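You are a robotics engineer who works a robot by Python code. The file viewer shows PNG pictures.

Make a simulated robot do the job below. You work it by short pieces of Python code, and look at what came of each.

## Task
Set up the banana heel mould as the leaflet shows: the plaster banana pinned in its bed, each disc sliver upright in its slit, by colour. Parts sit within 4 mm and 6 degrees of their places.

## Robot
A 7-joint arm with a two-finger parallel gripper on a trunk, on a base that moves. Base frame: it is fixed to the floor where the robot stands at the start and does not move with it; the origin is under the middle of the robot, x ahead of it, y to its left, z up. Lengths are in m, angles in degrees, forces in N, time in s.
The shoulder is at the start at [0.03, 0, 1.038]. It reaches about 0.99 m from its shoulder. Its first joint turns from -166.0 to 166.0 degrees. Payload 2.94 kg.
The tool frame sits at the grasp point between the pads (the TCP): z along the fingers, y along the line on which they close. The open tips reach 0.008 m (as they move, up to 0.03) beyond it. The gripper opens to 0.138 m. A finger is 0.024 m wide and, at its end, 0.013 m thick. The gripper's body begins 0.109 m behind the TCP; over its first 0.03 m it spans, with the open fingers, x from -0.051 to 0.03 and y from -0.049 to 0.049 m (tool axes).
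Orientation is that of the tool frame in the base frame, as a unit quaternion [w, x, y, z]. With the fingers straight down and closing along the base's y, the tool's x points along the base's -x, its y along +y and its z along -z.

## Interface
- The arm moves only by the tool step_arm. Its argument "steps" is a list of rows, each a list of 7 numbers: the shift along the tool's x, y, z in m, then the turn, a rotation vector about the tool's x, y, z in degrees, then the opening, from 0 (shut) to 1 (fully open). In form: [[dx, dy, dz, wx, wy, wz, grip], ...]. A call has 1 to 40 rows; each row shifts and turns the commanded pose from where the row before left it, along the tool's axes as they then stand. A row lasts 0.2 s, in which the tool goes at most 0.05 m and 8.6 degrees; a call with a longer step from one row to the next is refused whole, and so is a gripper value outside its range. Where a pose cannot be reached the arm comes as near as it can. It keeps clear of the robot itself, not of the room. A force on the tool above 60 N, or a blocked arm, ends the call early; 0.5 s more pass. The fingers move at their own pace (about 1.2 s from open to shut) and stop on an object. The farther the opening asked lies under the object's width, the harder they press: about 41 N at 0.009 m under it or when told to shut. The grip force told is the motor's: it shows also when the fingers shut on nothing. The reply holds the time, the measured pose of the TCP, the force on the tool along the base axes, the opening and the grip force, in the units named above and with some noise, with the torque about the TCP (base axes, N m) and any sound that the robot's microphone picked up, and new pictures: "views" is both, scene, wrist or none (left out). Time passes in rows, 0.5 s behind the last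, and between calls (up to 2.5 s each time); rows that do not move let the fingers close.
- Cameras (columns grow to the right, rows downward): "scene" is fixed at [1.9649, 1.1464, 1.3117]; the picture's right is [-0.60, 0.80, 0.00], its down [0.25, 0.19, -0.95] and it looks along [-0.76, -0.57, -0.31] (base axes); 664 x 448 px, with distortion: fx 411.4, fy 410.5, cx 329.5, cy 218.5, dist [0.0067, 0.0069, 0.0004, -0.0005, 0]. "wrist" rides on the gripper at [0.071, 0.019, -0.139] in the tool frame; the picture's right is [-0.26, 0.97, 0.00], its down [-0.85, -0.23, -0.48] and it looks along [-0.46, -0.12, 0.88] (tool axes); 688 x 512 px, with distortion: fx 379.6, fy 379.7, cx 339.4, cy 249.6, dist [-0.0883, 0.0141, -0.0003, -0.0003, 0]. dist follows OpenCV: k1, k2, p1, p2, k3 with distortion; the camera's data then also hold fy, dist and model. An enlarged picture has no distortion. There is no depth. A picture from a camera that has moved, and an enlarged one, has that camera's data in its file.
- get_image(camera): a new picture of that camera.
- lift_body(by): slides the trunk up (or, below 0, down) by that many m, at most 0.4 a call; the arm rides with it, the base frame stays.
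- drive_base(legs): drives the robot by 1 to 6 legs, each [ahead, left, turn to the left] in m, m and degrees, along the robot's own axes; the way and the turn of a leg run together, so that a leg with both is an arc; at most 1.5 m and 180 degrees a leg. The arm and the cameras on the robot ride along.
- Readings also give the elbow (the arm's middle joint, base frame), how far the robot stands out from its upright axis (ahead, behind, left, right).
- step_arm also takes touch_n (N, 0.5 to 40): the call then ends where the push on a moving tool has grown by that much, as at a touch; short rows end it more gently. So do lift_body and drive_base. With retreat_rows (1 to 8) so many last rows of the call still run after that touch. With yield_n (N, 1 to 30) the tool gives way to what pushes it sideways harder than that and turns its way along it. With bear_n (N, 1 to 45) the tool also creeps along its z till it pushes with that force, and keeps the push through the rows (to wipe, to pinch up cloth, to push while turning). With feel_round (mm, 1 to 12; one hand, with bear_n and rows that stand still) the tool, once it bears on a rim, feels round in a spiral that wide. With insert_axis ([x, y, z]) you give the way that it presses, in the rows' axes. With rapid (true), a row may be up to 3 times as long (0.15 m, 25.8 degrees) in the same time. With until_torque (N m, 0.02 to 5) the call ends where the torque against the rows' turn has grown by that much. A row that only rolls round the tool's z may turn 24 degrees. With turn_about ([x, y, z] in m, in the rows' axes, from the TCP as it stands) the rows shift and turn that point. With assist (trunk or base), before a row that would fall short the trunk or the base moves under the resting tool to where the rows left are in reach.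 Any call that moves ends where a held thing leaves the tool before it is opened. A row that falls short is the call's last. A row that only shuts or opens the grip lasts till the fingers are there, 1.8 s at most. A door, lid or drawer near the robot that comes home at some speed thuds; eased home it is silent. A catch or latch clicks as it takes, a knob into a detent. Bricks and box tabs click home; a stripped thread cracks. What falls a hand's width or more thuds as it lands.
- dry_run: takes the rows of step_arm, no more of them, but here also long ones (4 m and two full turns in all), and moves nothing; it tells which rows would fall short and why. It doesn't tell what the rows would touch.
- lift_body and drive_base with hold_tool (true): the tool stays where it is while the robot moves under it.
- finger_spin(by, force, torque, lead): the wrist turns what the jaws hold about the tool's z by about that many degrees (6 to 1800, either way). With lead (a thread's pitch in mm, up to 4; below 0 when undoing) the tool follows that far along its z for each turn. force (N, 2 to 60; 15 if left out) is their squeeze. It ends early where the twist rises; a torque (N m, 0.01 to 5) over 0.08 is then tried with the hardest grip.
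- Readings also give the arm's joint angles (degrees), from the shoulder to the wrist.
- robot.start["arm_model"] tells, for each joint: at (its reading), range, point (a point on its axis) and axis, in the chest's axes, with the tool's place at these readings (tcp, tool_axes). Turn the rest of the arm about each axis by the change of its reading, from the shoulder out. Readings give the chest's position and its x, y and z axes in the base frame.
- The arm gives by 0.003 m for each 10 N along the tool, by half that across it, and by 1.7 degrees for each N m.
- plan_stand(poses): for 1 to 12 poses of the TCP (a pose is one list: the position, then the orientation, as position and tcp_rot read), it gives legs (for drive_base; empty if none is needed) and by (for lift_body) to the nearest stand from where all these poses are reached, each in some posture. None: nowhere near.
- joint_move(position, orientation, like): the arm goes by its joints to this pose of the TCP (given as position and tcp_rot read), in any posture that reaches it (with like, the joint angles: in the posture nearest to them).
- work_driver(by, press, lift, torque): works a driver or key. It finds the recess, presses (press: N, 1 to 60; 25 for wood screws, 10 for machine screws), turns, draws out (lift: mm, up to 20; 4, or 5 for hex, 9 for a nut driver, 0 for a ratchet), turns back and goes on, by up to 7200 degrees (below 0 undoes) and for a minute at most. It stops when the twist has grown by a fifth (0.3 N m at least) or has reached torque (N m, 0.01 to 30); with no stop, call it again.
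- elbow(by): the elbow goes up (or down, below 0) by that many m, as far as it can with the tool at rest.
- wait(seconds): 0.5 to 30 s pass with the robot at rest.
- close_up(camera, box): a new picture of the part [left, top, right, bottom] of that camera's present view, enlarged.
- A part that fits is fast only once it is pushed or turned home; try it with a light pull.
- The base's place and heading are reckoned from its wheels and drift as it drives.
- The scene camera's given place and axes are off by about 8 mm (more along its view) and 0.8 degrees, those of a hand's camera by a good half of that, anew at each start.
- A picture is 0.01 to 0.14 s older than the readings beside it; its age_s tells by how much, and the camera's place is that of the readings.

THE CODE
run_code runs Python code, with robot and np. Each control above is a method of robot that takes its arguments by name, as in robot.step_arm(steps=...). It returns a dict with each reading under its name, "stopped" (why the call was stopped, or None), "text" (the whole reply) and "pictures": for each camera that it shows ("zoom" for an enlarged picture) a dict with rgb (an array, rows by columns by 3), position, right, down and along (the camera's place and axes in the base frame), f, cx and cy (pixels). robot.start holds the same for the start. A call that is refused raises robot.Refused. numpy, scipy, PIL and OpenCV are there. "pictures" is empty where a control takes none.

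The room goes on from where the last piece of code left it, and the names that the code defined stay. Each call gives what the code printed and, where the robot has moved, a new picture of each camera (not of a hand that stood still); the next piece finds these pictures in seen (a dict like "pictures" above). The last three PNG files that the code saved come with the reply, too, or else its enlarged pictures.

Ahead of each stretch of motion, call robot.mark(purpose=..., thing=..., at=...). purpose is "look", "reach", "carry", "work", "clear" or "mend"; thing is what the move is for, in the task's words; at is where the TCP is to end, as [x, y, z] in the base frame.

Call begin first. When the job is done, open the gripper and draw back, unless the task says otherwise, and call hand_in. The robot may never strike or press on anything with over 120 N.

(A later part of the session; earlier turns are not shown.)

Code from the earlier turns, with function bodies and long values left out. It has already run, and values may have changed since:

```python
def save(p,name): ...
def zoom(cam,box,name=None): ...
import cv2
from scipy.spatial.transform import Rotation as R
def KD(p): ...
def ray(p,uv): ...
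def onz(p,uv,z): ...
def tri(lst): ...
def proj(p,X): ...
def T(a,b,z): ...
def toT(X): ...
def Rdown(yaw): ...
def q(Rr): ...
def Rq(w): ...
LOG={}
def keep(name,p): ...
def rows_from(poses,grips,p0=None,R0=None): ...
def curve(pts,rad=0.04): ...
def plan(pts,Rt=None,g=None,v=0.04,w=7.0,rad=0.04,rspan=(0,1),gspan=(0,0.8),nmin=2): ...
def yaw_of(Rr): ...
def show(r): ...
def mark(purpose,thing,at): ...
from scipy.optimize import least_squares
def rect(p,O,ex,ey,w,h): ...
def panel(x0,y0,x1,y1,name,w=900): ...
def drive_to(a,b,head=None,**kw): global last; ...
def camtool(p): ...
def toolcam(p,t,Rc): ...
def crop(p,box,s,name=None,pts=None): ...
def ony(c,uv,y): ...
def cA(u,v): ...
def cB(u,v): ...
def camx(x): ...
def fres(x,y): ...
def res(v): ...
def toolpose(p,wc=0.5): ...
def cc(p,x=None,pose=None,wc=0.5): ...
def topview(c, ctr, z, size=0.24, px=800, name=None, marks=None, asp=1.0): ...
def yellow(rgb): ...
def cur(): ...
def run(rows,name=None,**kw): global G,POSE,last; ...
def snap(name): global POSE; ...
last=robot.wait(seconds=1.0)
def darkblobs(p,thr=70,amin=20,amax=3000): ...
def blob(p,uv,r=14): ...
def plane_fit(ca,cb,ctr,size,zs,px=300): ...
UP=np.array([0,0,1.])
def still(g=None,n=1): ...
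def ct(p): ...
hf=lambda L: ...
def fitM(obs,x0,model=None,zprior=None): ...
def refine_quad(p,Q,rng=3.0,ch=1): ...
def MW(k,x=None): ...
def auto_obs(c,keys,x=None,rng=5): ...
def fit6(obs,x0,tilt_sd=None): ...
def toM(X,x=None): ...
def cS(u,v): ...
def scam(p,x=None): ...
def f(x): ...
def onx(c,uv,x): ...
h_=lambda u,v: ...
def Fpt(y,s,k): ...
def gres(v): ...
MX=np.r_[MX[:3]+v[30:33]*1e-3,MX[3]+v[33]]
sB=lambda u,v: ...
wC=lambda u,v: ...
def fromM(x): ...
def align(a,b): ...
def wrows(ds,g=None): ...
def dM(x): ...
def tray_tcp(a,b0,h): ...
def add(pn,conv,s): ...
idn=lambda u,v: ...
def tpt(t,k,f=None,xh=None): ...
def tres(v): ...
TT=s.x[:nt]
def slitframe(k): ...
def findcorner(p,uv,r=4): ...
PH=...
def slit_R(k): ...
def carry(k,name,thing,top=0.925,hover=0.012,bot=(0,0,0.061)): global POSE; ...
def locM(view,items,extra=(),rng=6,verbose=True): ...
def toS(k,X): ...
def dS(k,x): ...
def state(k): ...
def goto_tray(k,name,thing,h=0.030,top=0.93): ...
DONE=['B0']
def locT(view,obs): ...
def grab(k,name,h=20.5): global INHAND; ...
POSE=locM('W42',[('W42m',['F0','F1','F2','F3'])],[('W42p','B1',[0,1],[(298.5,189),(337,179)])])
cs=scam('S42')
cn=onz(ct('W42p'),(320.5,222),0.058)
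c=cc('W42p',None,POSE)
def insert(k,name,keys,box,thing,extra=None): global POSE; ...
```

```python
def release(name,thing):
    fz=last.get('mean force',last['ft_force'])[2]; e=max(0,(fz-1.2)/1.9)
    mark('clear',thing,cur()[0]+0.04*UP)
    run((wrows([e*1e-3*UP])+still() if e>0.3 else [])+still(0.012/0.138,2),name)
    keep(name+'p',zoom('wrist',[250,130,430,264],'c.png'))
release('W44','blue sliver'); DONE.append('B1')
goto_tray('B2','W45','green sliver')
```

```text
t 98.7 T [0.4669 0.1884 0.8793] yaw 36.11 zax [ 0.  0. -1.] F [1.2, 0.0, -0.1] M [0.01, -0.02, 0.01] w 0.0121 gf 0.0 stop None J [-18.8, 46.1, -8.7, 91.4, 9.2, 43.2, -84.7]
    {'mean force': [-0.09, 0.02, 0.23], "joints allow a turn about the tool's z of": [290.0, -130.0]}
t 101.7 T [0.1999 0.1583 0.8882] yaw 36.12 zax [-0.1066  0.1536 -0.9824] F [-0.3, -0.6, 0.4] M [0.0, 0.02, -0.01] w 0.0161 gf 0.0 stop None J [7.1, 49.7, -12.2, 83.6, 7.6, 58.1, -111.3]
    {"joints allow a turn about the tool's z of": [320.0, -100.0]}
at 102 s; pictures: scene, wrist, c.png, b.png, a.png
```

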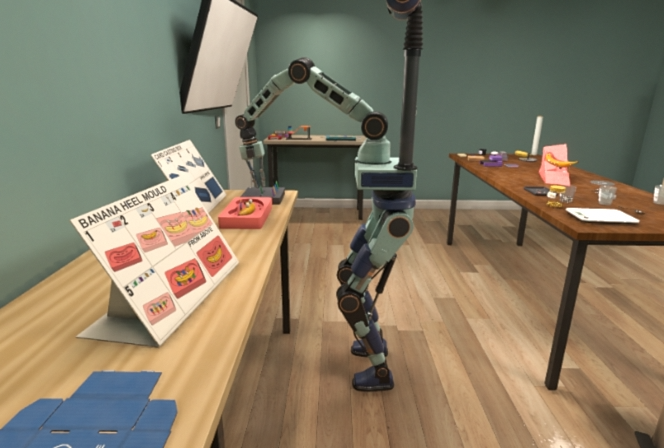

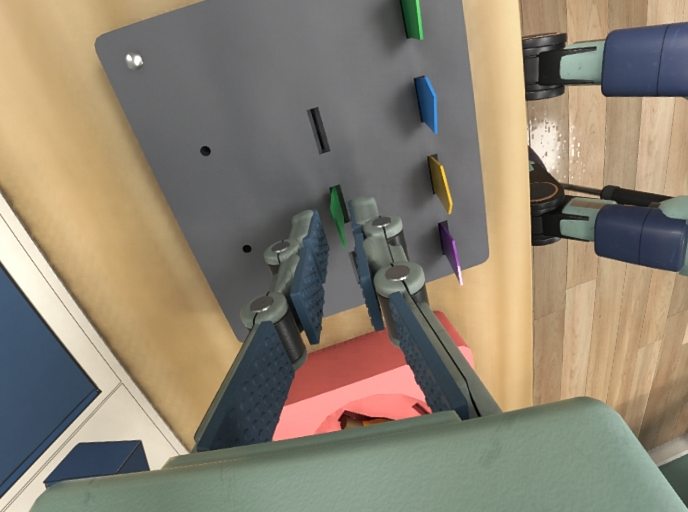

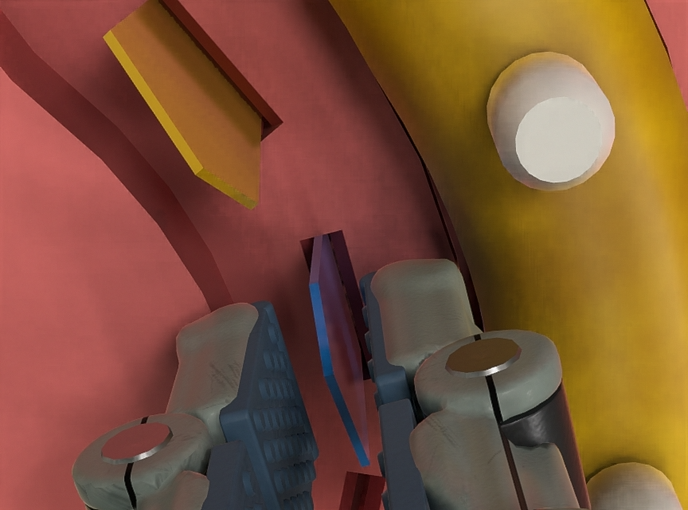

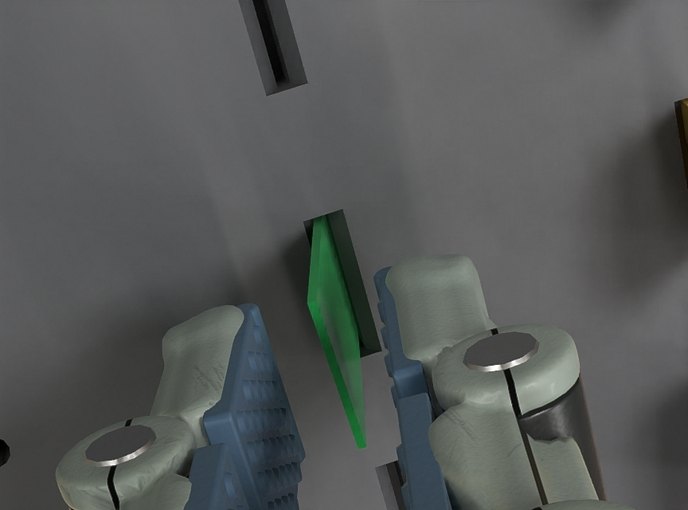

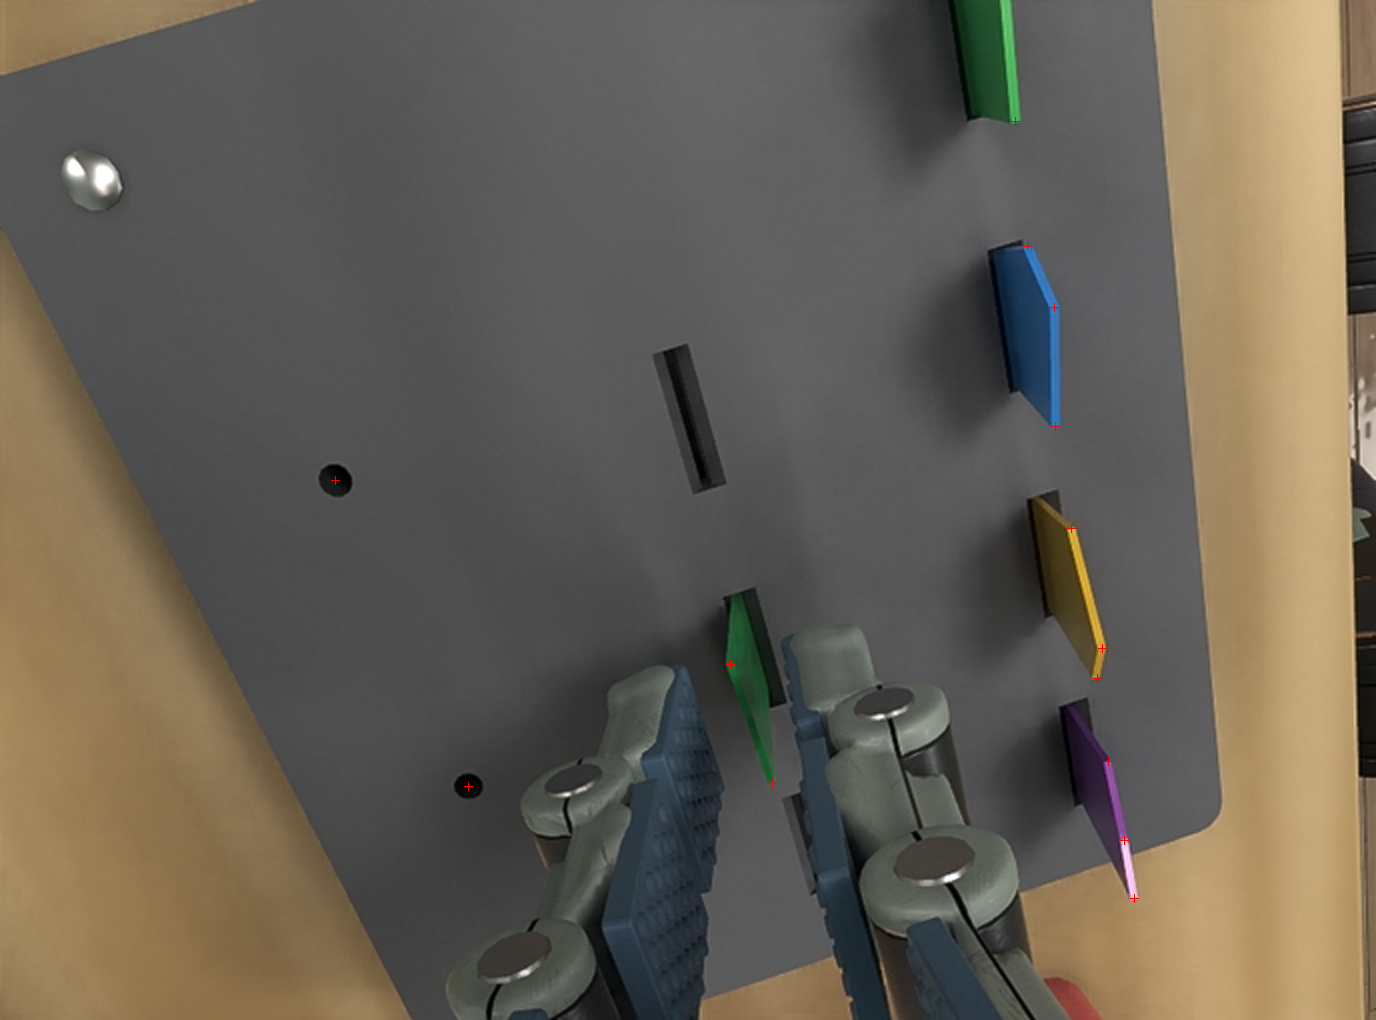

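```python
POSE=locT('W45',[('W45p',tpt(TT,'B2',f),uv) for f,uv in [('c0',(303.5,221.5)),('c1',(342.5,209)),('c2',(381.5,350.5)),('v0',(312,301)),('v2',(363,448))]]+[('W45t',PH[0],h_(335,480)),('W45t',PH[1],h_(468,786)),('W45t',tpt(TT,'F2','c1'),h_(1058,489)),('W45t',tpt(TT,'F3','c0'),h_(987,251))])
grab('B2','W46',21)
carry('B2','W47','green sliver',top=0.948,hover=0.011,bot=(0,0,0.0595))
keep('W47p',zoom('wrist',[250,130,430,264],'a.png')); keep('W47m',zoom('wrist',[150,0,550,297],'c.png'))
keep('S47',zoom('scene',[218,180,274,218],'b.png'));
```

```text
locT [ 0.1617 -0.0716  0.104   0.0046  0.1402  0.0328] rms 0.55
to go [-0.3668  0.1576  7.5226]
t 103.5 T [0.2001 0.1576 0.8805] yaw 36.12 zax [-0.106   0.1517 -0.9827] F [-0.9, 0.4, 0.5] M [-0.03, 0.03, -0.01] w 0.0013 gf 36.2 stop None J [7.2, 50.2, -12.0, 84.0, 7.7, 57.1, -111.3]
    {'mean force': [0.08, 0.15, 0.01], "joints allow a turn about the tool's z of": [320.0, -100.0]}
t 107.4 T [0.5067 0.1984 0.9013] yaw 11.14 zax [ 0.0038  0.0024 -1.    ] F [-0.4, 1.1, 0.3] M [0.03, 0.04, 0.02] w 0.0013 gf 36.1 stop None J [-25.2, 46.5, -13.2, 86.7, 13.1, 48.2, -58.3]
    {"joints allow a turn about the tool's z of": [260.0, -160.0]}
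at 107 s; pictures: scene, wrist, a.png, c.png, b.png
```

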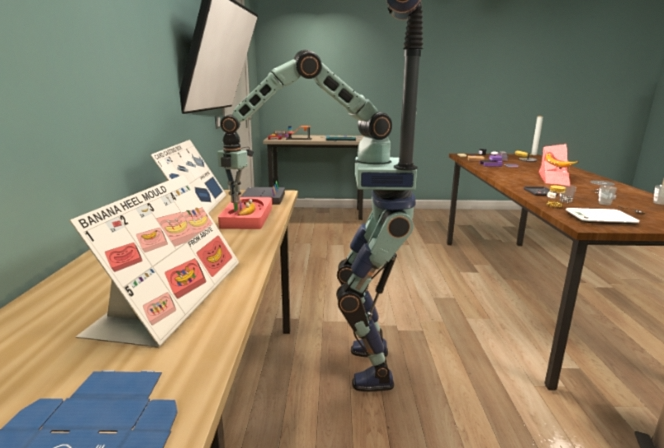

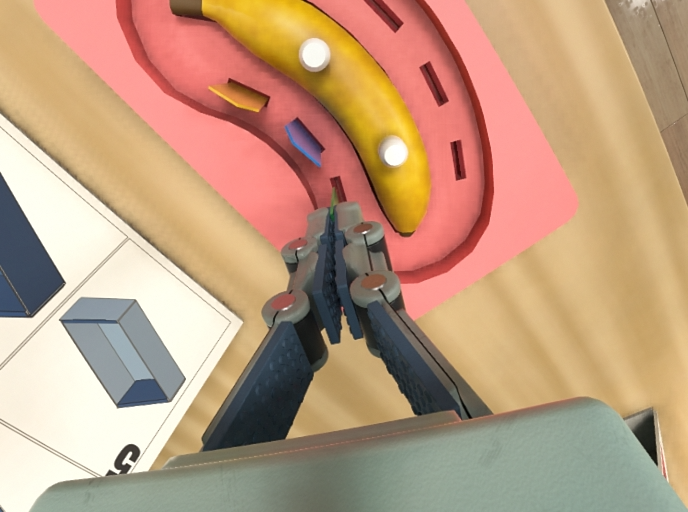

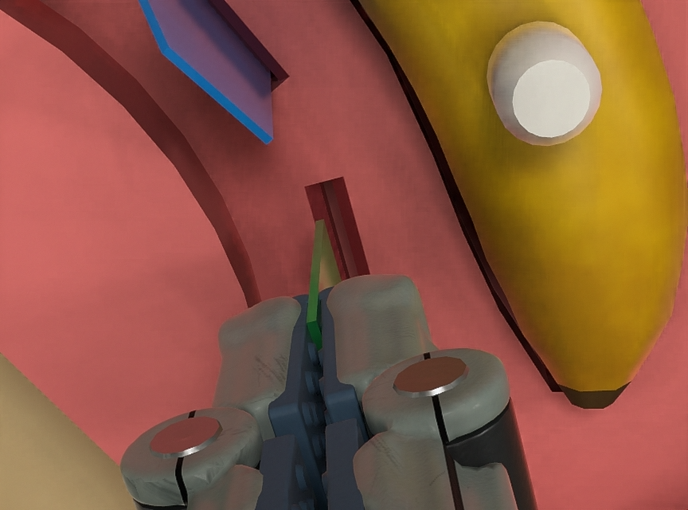

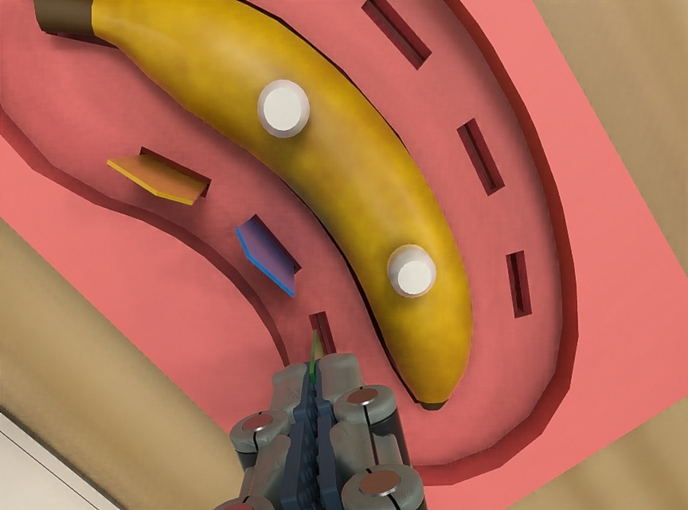

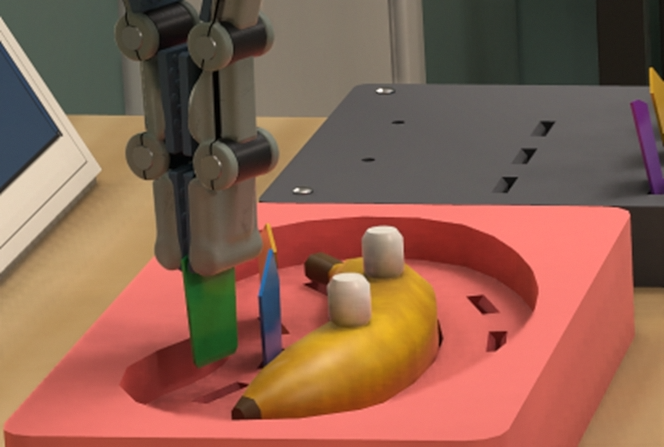

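```python
POSE=locM('W47',[('W47m',['F2','F3'])],[('W47p','B2',[0,1],[(304.5,186),(343.5,176.5)]),('W47m','F1',[2,3],[(432,57),(419.5,70)])]); p,Rr=POSE
cs=scam('S47')
def onyT(c,uv,y):
    p,Rr=POSE; o,d=ray(c,uv); o=Rr.inv().apply(o-p); d=Rr.inv().apply(d); return (o+d*(y-o[1])/d[1])*1e3
print('scene corners',onx(cs,(195,367),-0.0108),onx(cs,(236,352),0.0108))
cn=onz(ct('W47p'),(320,220.5),0.0597); print(cn*1e3)
bot=np.array([cn[0]-0.0108,cn[1],0.0597]); b=state('B2')
def mkextra(k,keys):
    def ex(name):
        ps=locM(name,[(name+'m',keys)],verbose=False); c=cc(name+'p',None,ps); uv=proj(c,MW(k)[:2]); f=[findcorner(c,u,5) for u in uv]
        print('corner shift',np.round(np.array(f)-uv,1).tolist()); return [(name+'p',k,[0,1],f)]
    return ex
if np.abs(b[:2]).max()<3:
    print(insert('B2','W48',['F2','F3'],[170,0,570,297],'green sliver',mkextra('B2',['F2','F3'])))
keep('S48',zoom('scene',[218,180,274,218],'b.png'));
```

```text
loc [-0.4704  0.2292  0.7942  0.0871  0.0093 -0.0088] rms 1.88 max 8.7
scene corners [-10.8     -0.0719  60.416 ] [10.8    -0.154  61.0172]
[10.3515  0.131  59.7   ]
B2 bottom [ 0.8457 -1.1483 12.3836] tips [ 0.7328 -1.3768 43.0829] yaw err 0.14
B2 bottom [ 0.8457 -1.1483 12.3836] tips [ 0.7328 -1.3768 43.0829] yaw err 0.14
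t 108.5 T [0.5063 0.1956 0.8907] yaw 11.02 zax [ 0.0038  0.0024 -1.    ] F [1.2, 0.2, 1.3] M [0.01, 0.02, -0.02] w 0.0013 gf 36.6 stop None J [-25.0, 47.4, -12.9, 87.3, 13.2, 46.8, -58.5]
    {"joints allow a turn about the tool's z of": [260.0, -160.0]}
corner shift [[0.5, -0.1], [0.4, 0.1]]
loc [-0.6892 -0.2646  0.7743  0.0128  0.0019  0.0183] rms 0.32 max 0.9
B2 bottom [-0.6899  0.3143  1.0904] tips [-0.8131  0.1157 31.7898] yaw err 0.10
t 110.4 T [0.5054 0.1965 0.881 ] yaw 11.14 zax [ 0.0038  0.0024 -1.    ] F [-0.8, 0.3, 2.6] M [0.02, -0.06, 0.04] w 0.0013 gf 36.7 stop None J [-24.8, 48.4, -12.5, 87.3, 13.3, 45.7, -58.6]
    {'mean force': [-0.21, -0.13, 2.53], "joints allow a turn about the tool's z of": [260.0, -160.0]}
corner shift [[0.4, 0.0], [0.0, 0.4]]
loc [-0.1361  0.1646  0.7131  0.0253 -0.0079 -0.012 ] rms 0.28 max 0.7
B2 bottom [-0.4659  0.5244 -9.0333] tips [-0.5906  0.3184 21.6661] yaw err 0.13
True
at 110 s; pictures: scene, wrist, c.png, a.png, b.png
```

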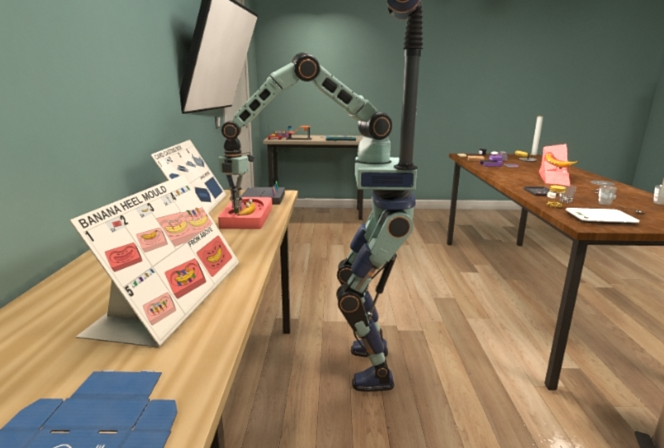

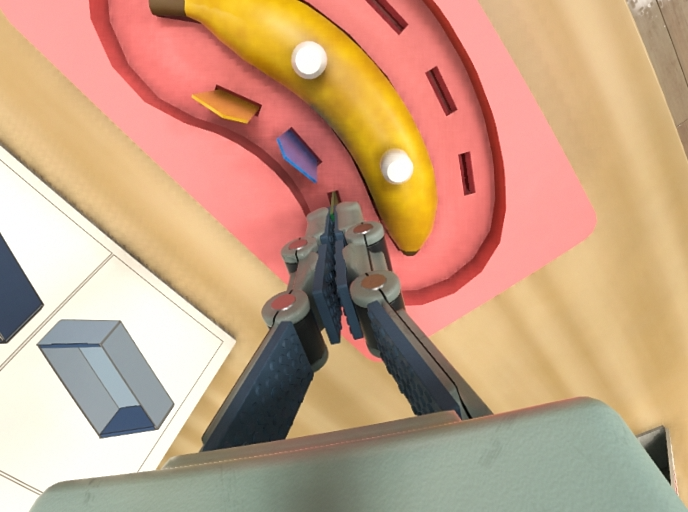

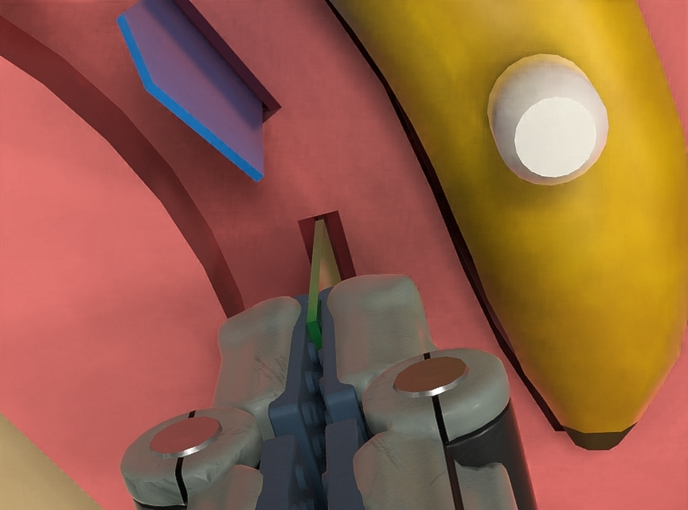

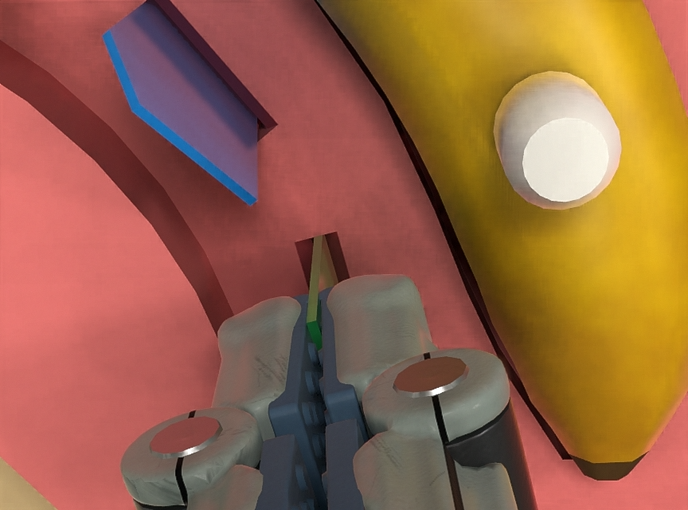

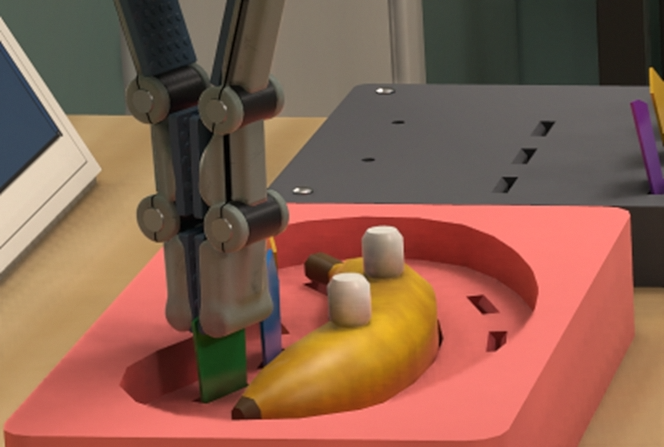

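```python
release('W49','green sliver'); DONE.append('B2')
goto_tray('F0','W50','green sliver')
```

```text
t 111.5 T [0.5065 0.1972 0.8787] yaw 11.14 zax [ 0.0038  0.0024 -1.    ] F [0.3, 0.4, -0.4] M [0.0, 0.0, -0.01] w 0.012 gf 0.1 stop None J [-25.7, 48.9, -13.9, 87.1, 14.9, 45.8, -59.7]
    {'mean force': [-0.31, -0.08, 0.84], "joints allow a turn about the tool's z of": [260.0, -160.0]}
t 115.4 T [0.1111 0.0992 0.8908] yaw 35.83 zax [-0.1139  0.1516 -0.9819] F [0.4, -0.2, -0.2] M [0.02, 0.02, 0.0] w 0.0156 gf 0.2 stop None J [16.6, 46.2, -12.7, 90.4, 5.1, 53.9, -119.9]
    {"joints allow a turn about the tool's z of": [330.0, -90.0]}
at 115 s; pictures: scene, wrist, c.png, b.png, a.png
```

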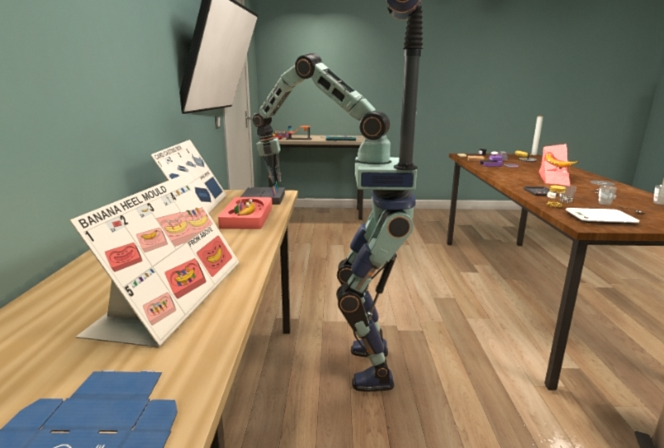

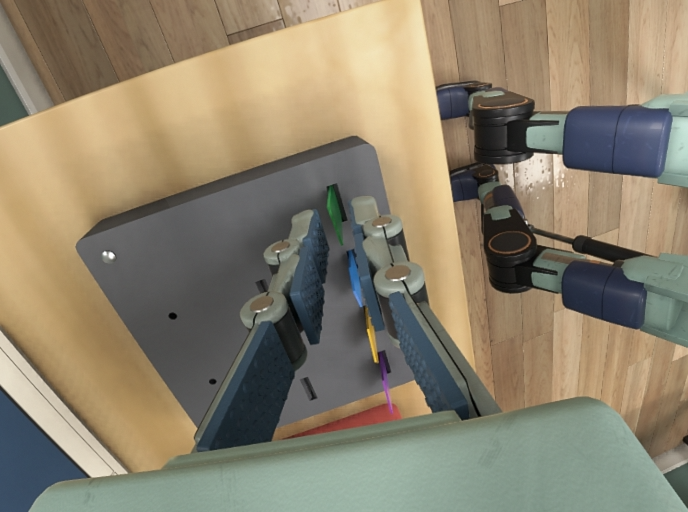

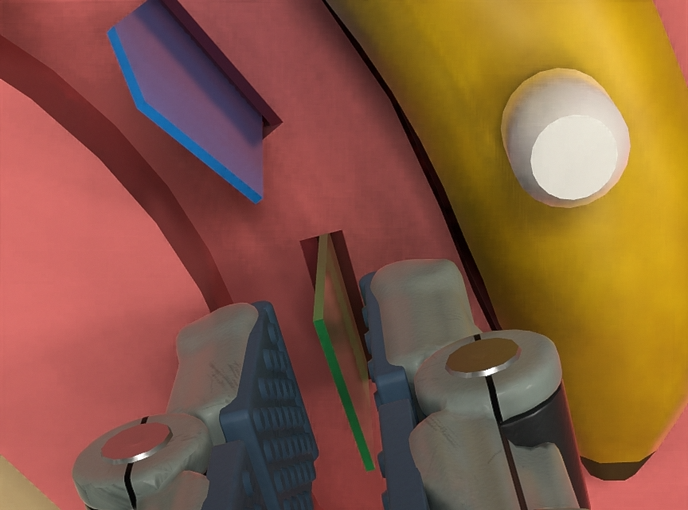

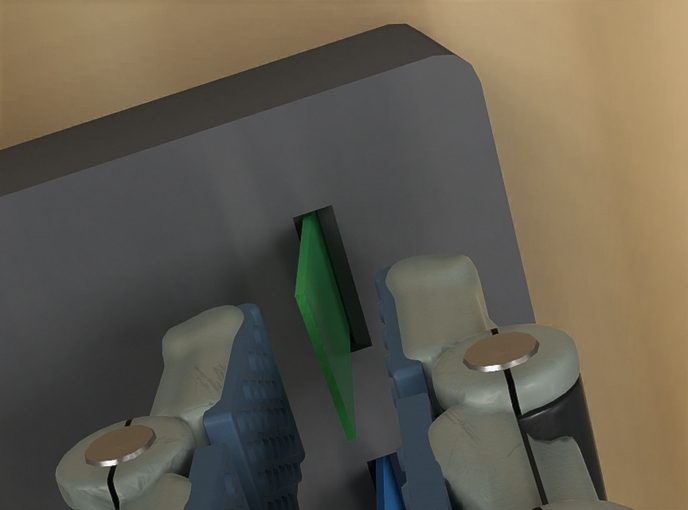

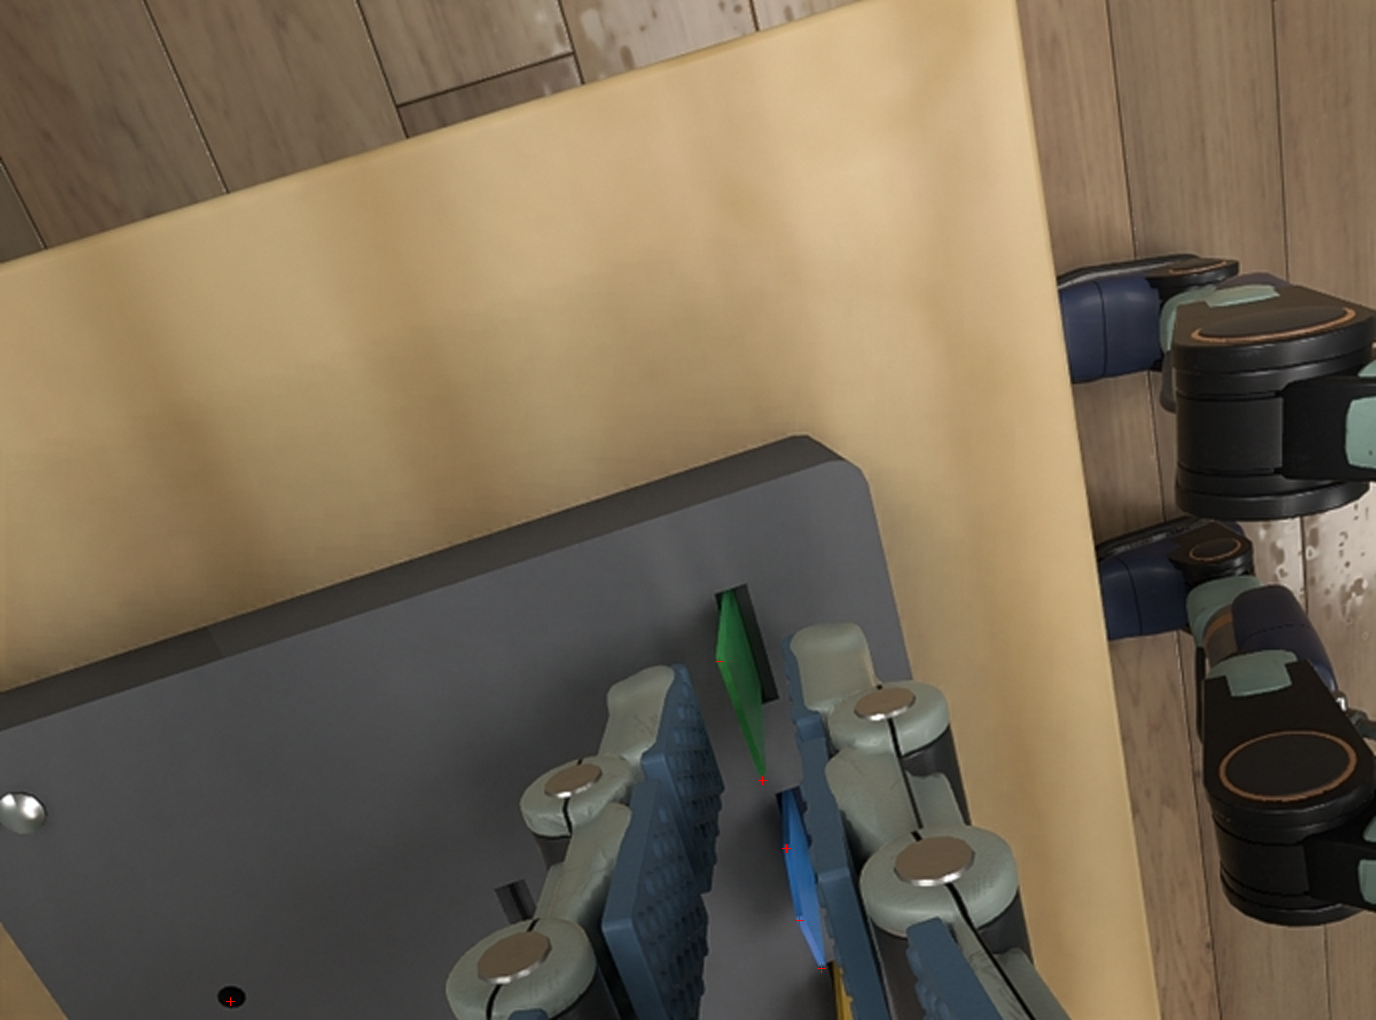

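```python
POSE=locT('W50',[('W50p',tpt(TT,'F0',f),uv) for f,uv in [('c0',(292.5,218)),('c1',(331.5,205)),('c2',(372,346)),('v0',(299,294)),('v2',(351.5,440))]]+[('W50t',PH[0],h_(231,997)),('W50t',tpt(TT,'B1','c0'),h_(494,888)),('W50p',tpt(TT,'F3','c0'),(367,461))])
grab('F0','W51',21)
carry('F0','W52','green sliver',top=0.945,hover=0.011,bot=(0,0,0.0595))
keep('W52p',zoom('wrist',[250,130,430,264],'a.png')); keep('W52m',zoom('wrist',[130,100,490,368],'c.png'))
keep('S52',zoom('scene',[222,178,278,216],'b.png'));
```

```text
locT [ 0.5818  0.0559  0.2818 -0.0136 -0.0701  0.0095] rms 0.62
to go [-0.1951 -1.4492 10.2513]
t 117.1 T [0.1123 0.0967 0.8804] yaw 35.84 zax [-0.1133  0.1497 -0.9822] F [0.8, -0.9, 0.2] M [-0.04, -0.03, -0.02] w 0.0014 gf 36.8 stop None J [16.8, 47.2, -12.5, 90.6, 5.2, 52.7, -119.9]
    {'mean force': [-0.2, -0.45, 0.07], "joints allow a turn about the tool's z of": [330.0, -90.0]}
t 120.8 T [0.3999 0.1302 0.9004] yaw 59.84 zax [ 0.0015  0.0055 -1.    ] F [0.8, 0.7, -0.3] M [-0.01, 0.03, 0.0] w 0.0014 gf 36.6 stop None J [-8.4, 35.8, -3.0, 107.1, 3.4, 37.4, -110.9]
    {"joints allow a turn about the tool's z of": [330.0, -110.0]}
at 121 s; pictures: scene, wrist, a.png, c.png, b.png
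```

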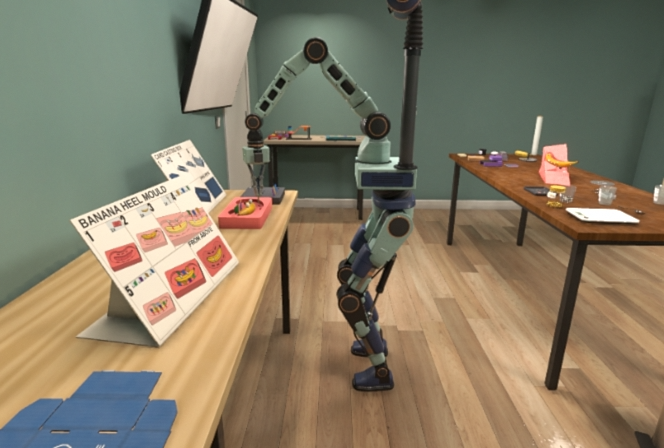

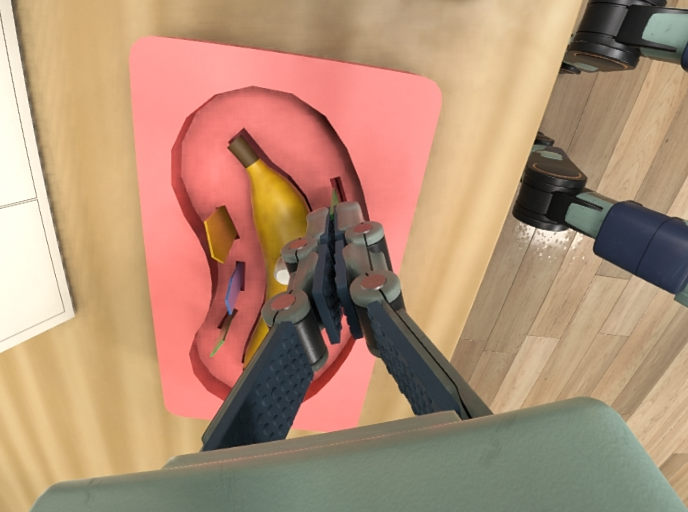

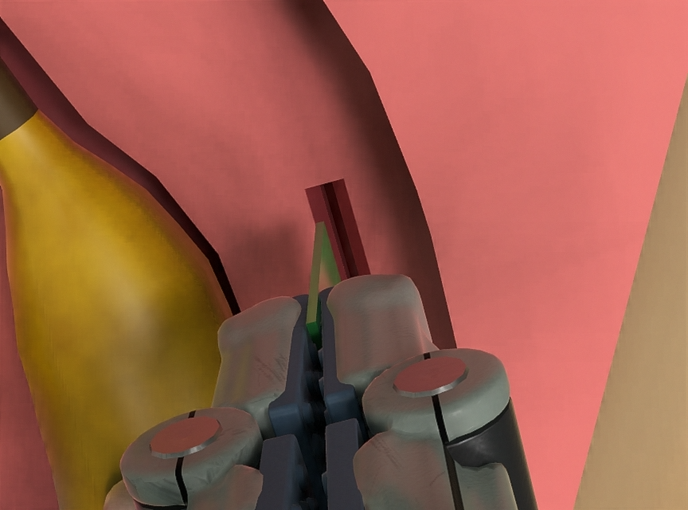

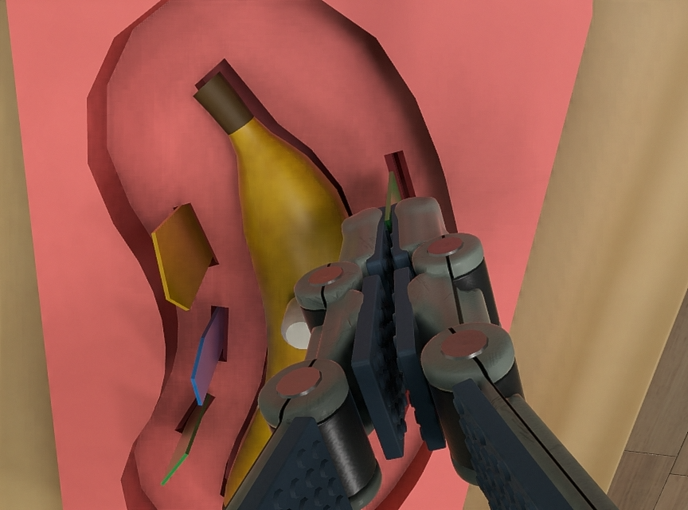

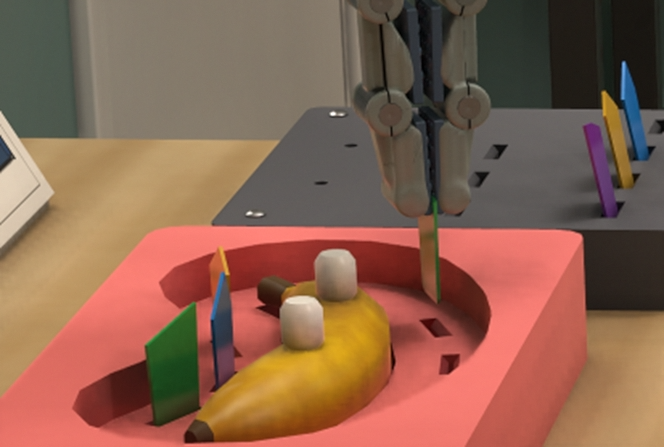

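```python
def track(ref_c,ref_uv,X,c,r=9,sr=14):
    # warp a patch of the reference picture through the floor plane and find it in c
    u0=proj(c,X)[0]; X0=onz(ref_c,ref_uv,X[2])
    gx,gy=np.meshgrid(np.arange(-r,r+1),np.arange(-r,r+1)); e=1e-3
    J=lambda cam,P:np.array([proj(cam,P+[e,0,0])[0]-proj(cam,P)[0],proj(cam,P+[0,e,0])[0]-proj(cam,P)[0]]).T
    A=J(ref_c,X0)@np.linalg.inv(J(c,X)); m=(np.stack([gx,gy],-1)@A.T+ref_uv).astype(np.float32)
    tp=cv2.remap(ref_c['rgb'][...,0].astype(np.float32),m[...,0],m[...,1],cv2.INTER_CUBIC)
    win=cv2.getRectSubPix(c['rgb'][...,0].astype(np.float32),(2*(r+sr)+1,)*2,tuple(float(x) for x in u0))
    sc=cv2.matchTemplate(win,tp,cv2.TM_CCOEFF_NORMED); j,i=np.unravel_index(np.argmax(sc[1:-1,1:-1]),(2*sr-1,)*2); j+=1;i+=1
    sub=lambda a,b,c_:0.5*(a-c_)/(a-2*b+c_)
    return u0+[i-sr+sub(*sc[j,i-1:i+2]),j-sr+sub(*sc[j-1:j+2,i])],sc[j,i]
def mktrack(view,obs,pose):
    def ex(name):
        out=[];q_=[]
        for pn,k,idx,L in obs:
            suf=pn[len(view):]; c=cc(name+suf)
            for i,uv in zip(idx,L):
                X=MW(k)[i]; u=proj(c,X)[0]
                if not(12<u[0]<676 and 12<u[1]<498): continue
                u,s_=track(cc(pn,None,pose),np.array(uv,float),X,c,r=7); q_.append(round(float(s_),2))
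                if s_>0.85: out.append((name+suf,k,[i],[u]))
        print('track',q_); return out
    return ex
obs=[('W52p','F0',[0,1],[(304.5,188.5),(344,178.5)]),('W52m','stem',[0],[(224,58)]),('W52m','B0',[1,2],[(190.5,203),(219,262)]),('W52m','B1',[0,1,2],[(211,306),(228,307),(227,362)]),('W52m','B2',[1],[(215,398.5)])]
POSE=locM('W52',[],obs); p,Rr=POSE
cs=scam('S52'); print('scene corner',onx(cs,(439,302),-0.0108))
cn=onz(ct('W52p'),(320,222.5),0.0595); print(cn*1e3)
bot=np.array([cn[0]-0.0108,cn[1],0.0595]); b=state('F0')
if np.abs(b[:2]).max()<3:
    print(insert('F0','W53',[],[120,100,480,368],'green sliver',mktrack('W52',obs,POSE)))
keep('S53',zoom('scene',[222,178,278,216],'b.png'));
```

```text
loc [ 0.4492 -0.0422  0.3174 -0.0208 -0.016  -0.0659] rms 1.24 max 4.4
scene corner [-10.8      0.3853  58.6799]
[10.1105  0.0658 59.5   ]
F0 bottom [ 0.9294 -1.3388 11.5433] tips [ 0.7649 -1.4587 42.0427] yaw err -0.27
F0 bottom [ 0.9294 -1.3388 11.5433] tips [ 0.7649 -1.4587 42.0427] yaw err -0.27
t 121.8 T [0.3985 0.1285 0.89  ] yaw 59.75 zax [ 0.0022  0.0082 -1.    ] F [0.0, 0.5, -0.6] M [-0.02, -0.01, -0.03] w 0.0014 gf 36.8 stop None J [-8.0, 36.9, -2.8, 107.4, 3.4, 36.0, -111.2]
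    {"joints allow a turn about the tool's z of": [330.0, -110.0]}
track [0.92, 0.98, 0.98, 0.99, 0.98, 0.99, 0.99, 0.99, 0.97]
loc [-0.2312 -0.2914  0.3588 -0.0412 -0.0157 -0.0327] rms 1.32 max 4.6
F0 bottom [-0.8624  0.4548  1.1247] tips [-1.0717  0.3428 31.6239] yaw err -0.27
t 123.8 T [0.3989 0.1296 0.8792] yaw 59.75 zax [ 0.0015  0.0055 -1.    ] F [0.4, -0.2, 2.8] M [-0.03, -0.01, 0.04] w 0.0014 gf 36.8 stop None J [-8.0, 38.2, -2.6, 107.4, 3.3, 34.6, -111.0]
    {'mean force': [0.16, 0.03, 2.37], "joints allow a turn about the tool's z of": [330.0, -110.0]}
track [0.94, 0.98, 1.0, 0.99, 0.98, 0.98, 0.99, 0.98, 0.98]
loc [ 0.5634  0.4118  0.3418 -0.026  -0.027  -0.0464] rms 1.46 max 5.0
F0 bottom [ 0.2401  0.3085 -9.637 ] tips [ 0.0788  0.2014 20.8624] yaw err -0.28
True
at 124 s; pictures: scene, wrist, c.png, a.png, b.png
```

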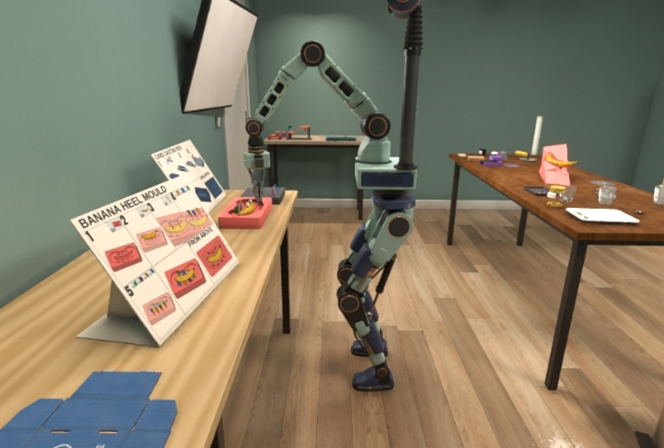

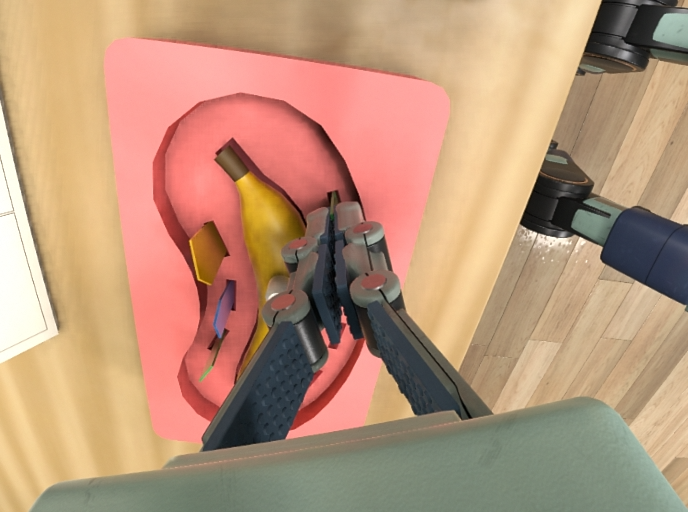

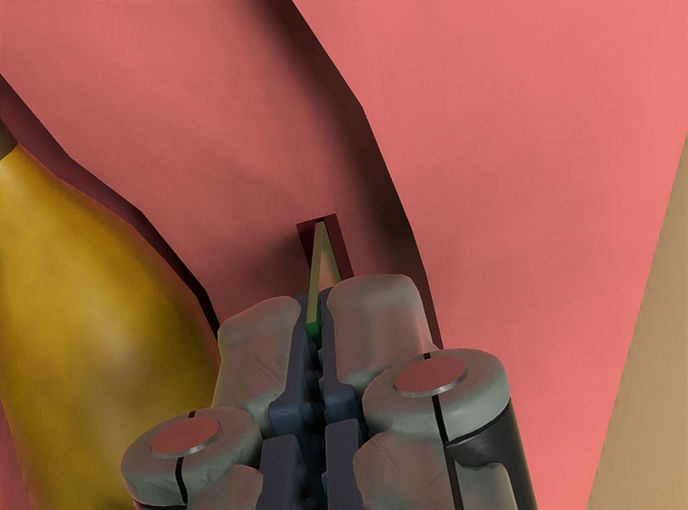

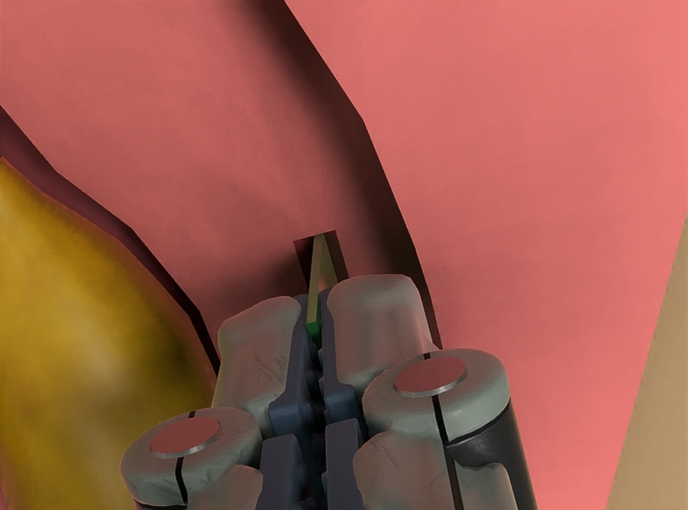

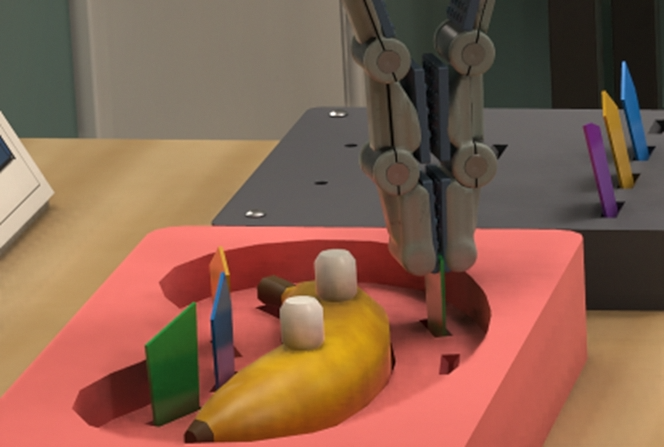

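```python
release('W54','green sliver'); DONE.append('F0')
goto_tray('F1','W55','purple sliver')
```

```text
t 124.9 T [0.3989 0.1294 0.8791] yaw 60.16 zax [-0.0003  0.0045 -1.    ] F [-0.8, -0.8, -0.4] M [0.0, 0.02, 0.0] w 0.012 gf 0.1 stop None J [-7.9, 38.2, -2.5, 107.5, 3.2, 34.6, -111.4]
    {'mean force': [0.21, 0.04, 0.66], "joints allow a turn about the tool's z of": [330.0, -110.0]}
t 127.6 T [0.2418 0.0994 0.8889] yaw 35.67 zax [-0.1067  0.1497 -0.9829] F [0.6, 0.3, -0.3] M [-0.03, -0.01, -0.04] w 0.0161 gf 0.0 stop None J [4.0, 41.1, -10.6, 100.8, 6.2, 49.1, -107.5]
    {"joints allow a turn about the tool's z of": [320.0, -120.0]}
at 128 s; pictures: scene, wrist, c.png, b.png, a.png
```

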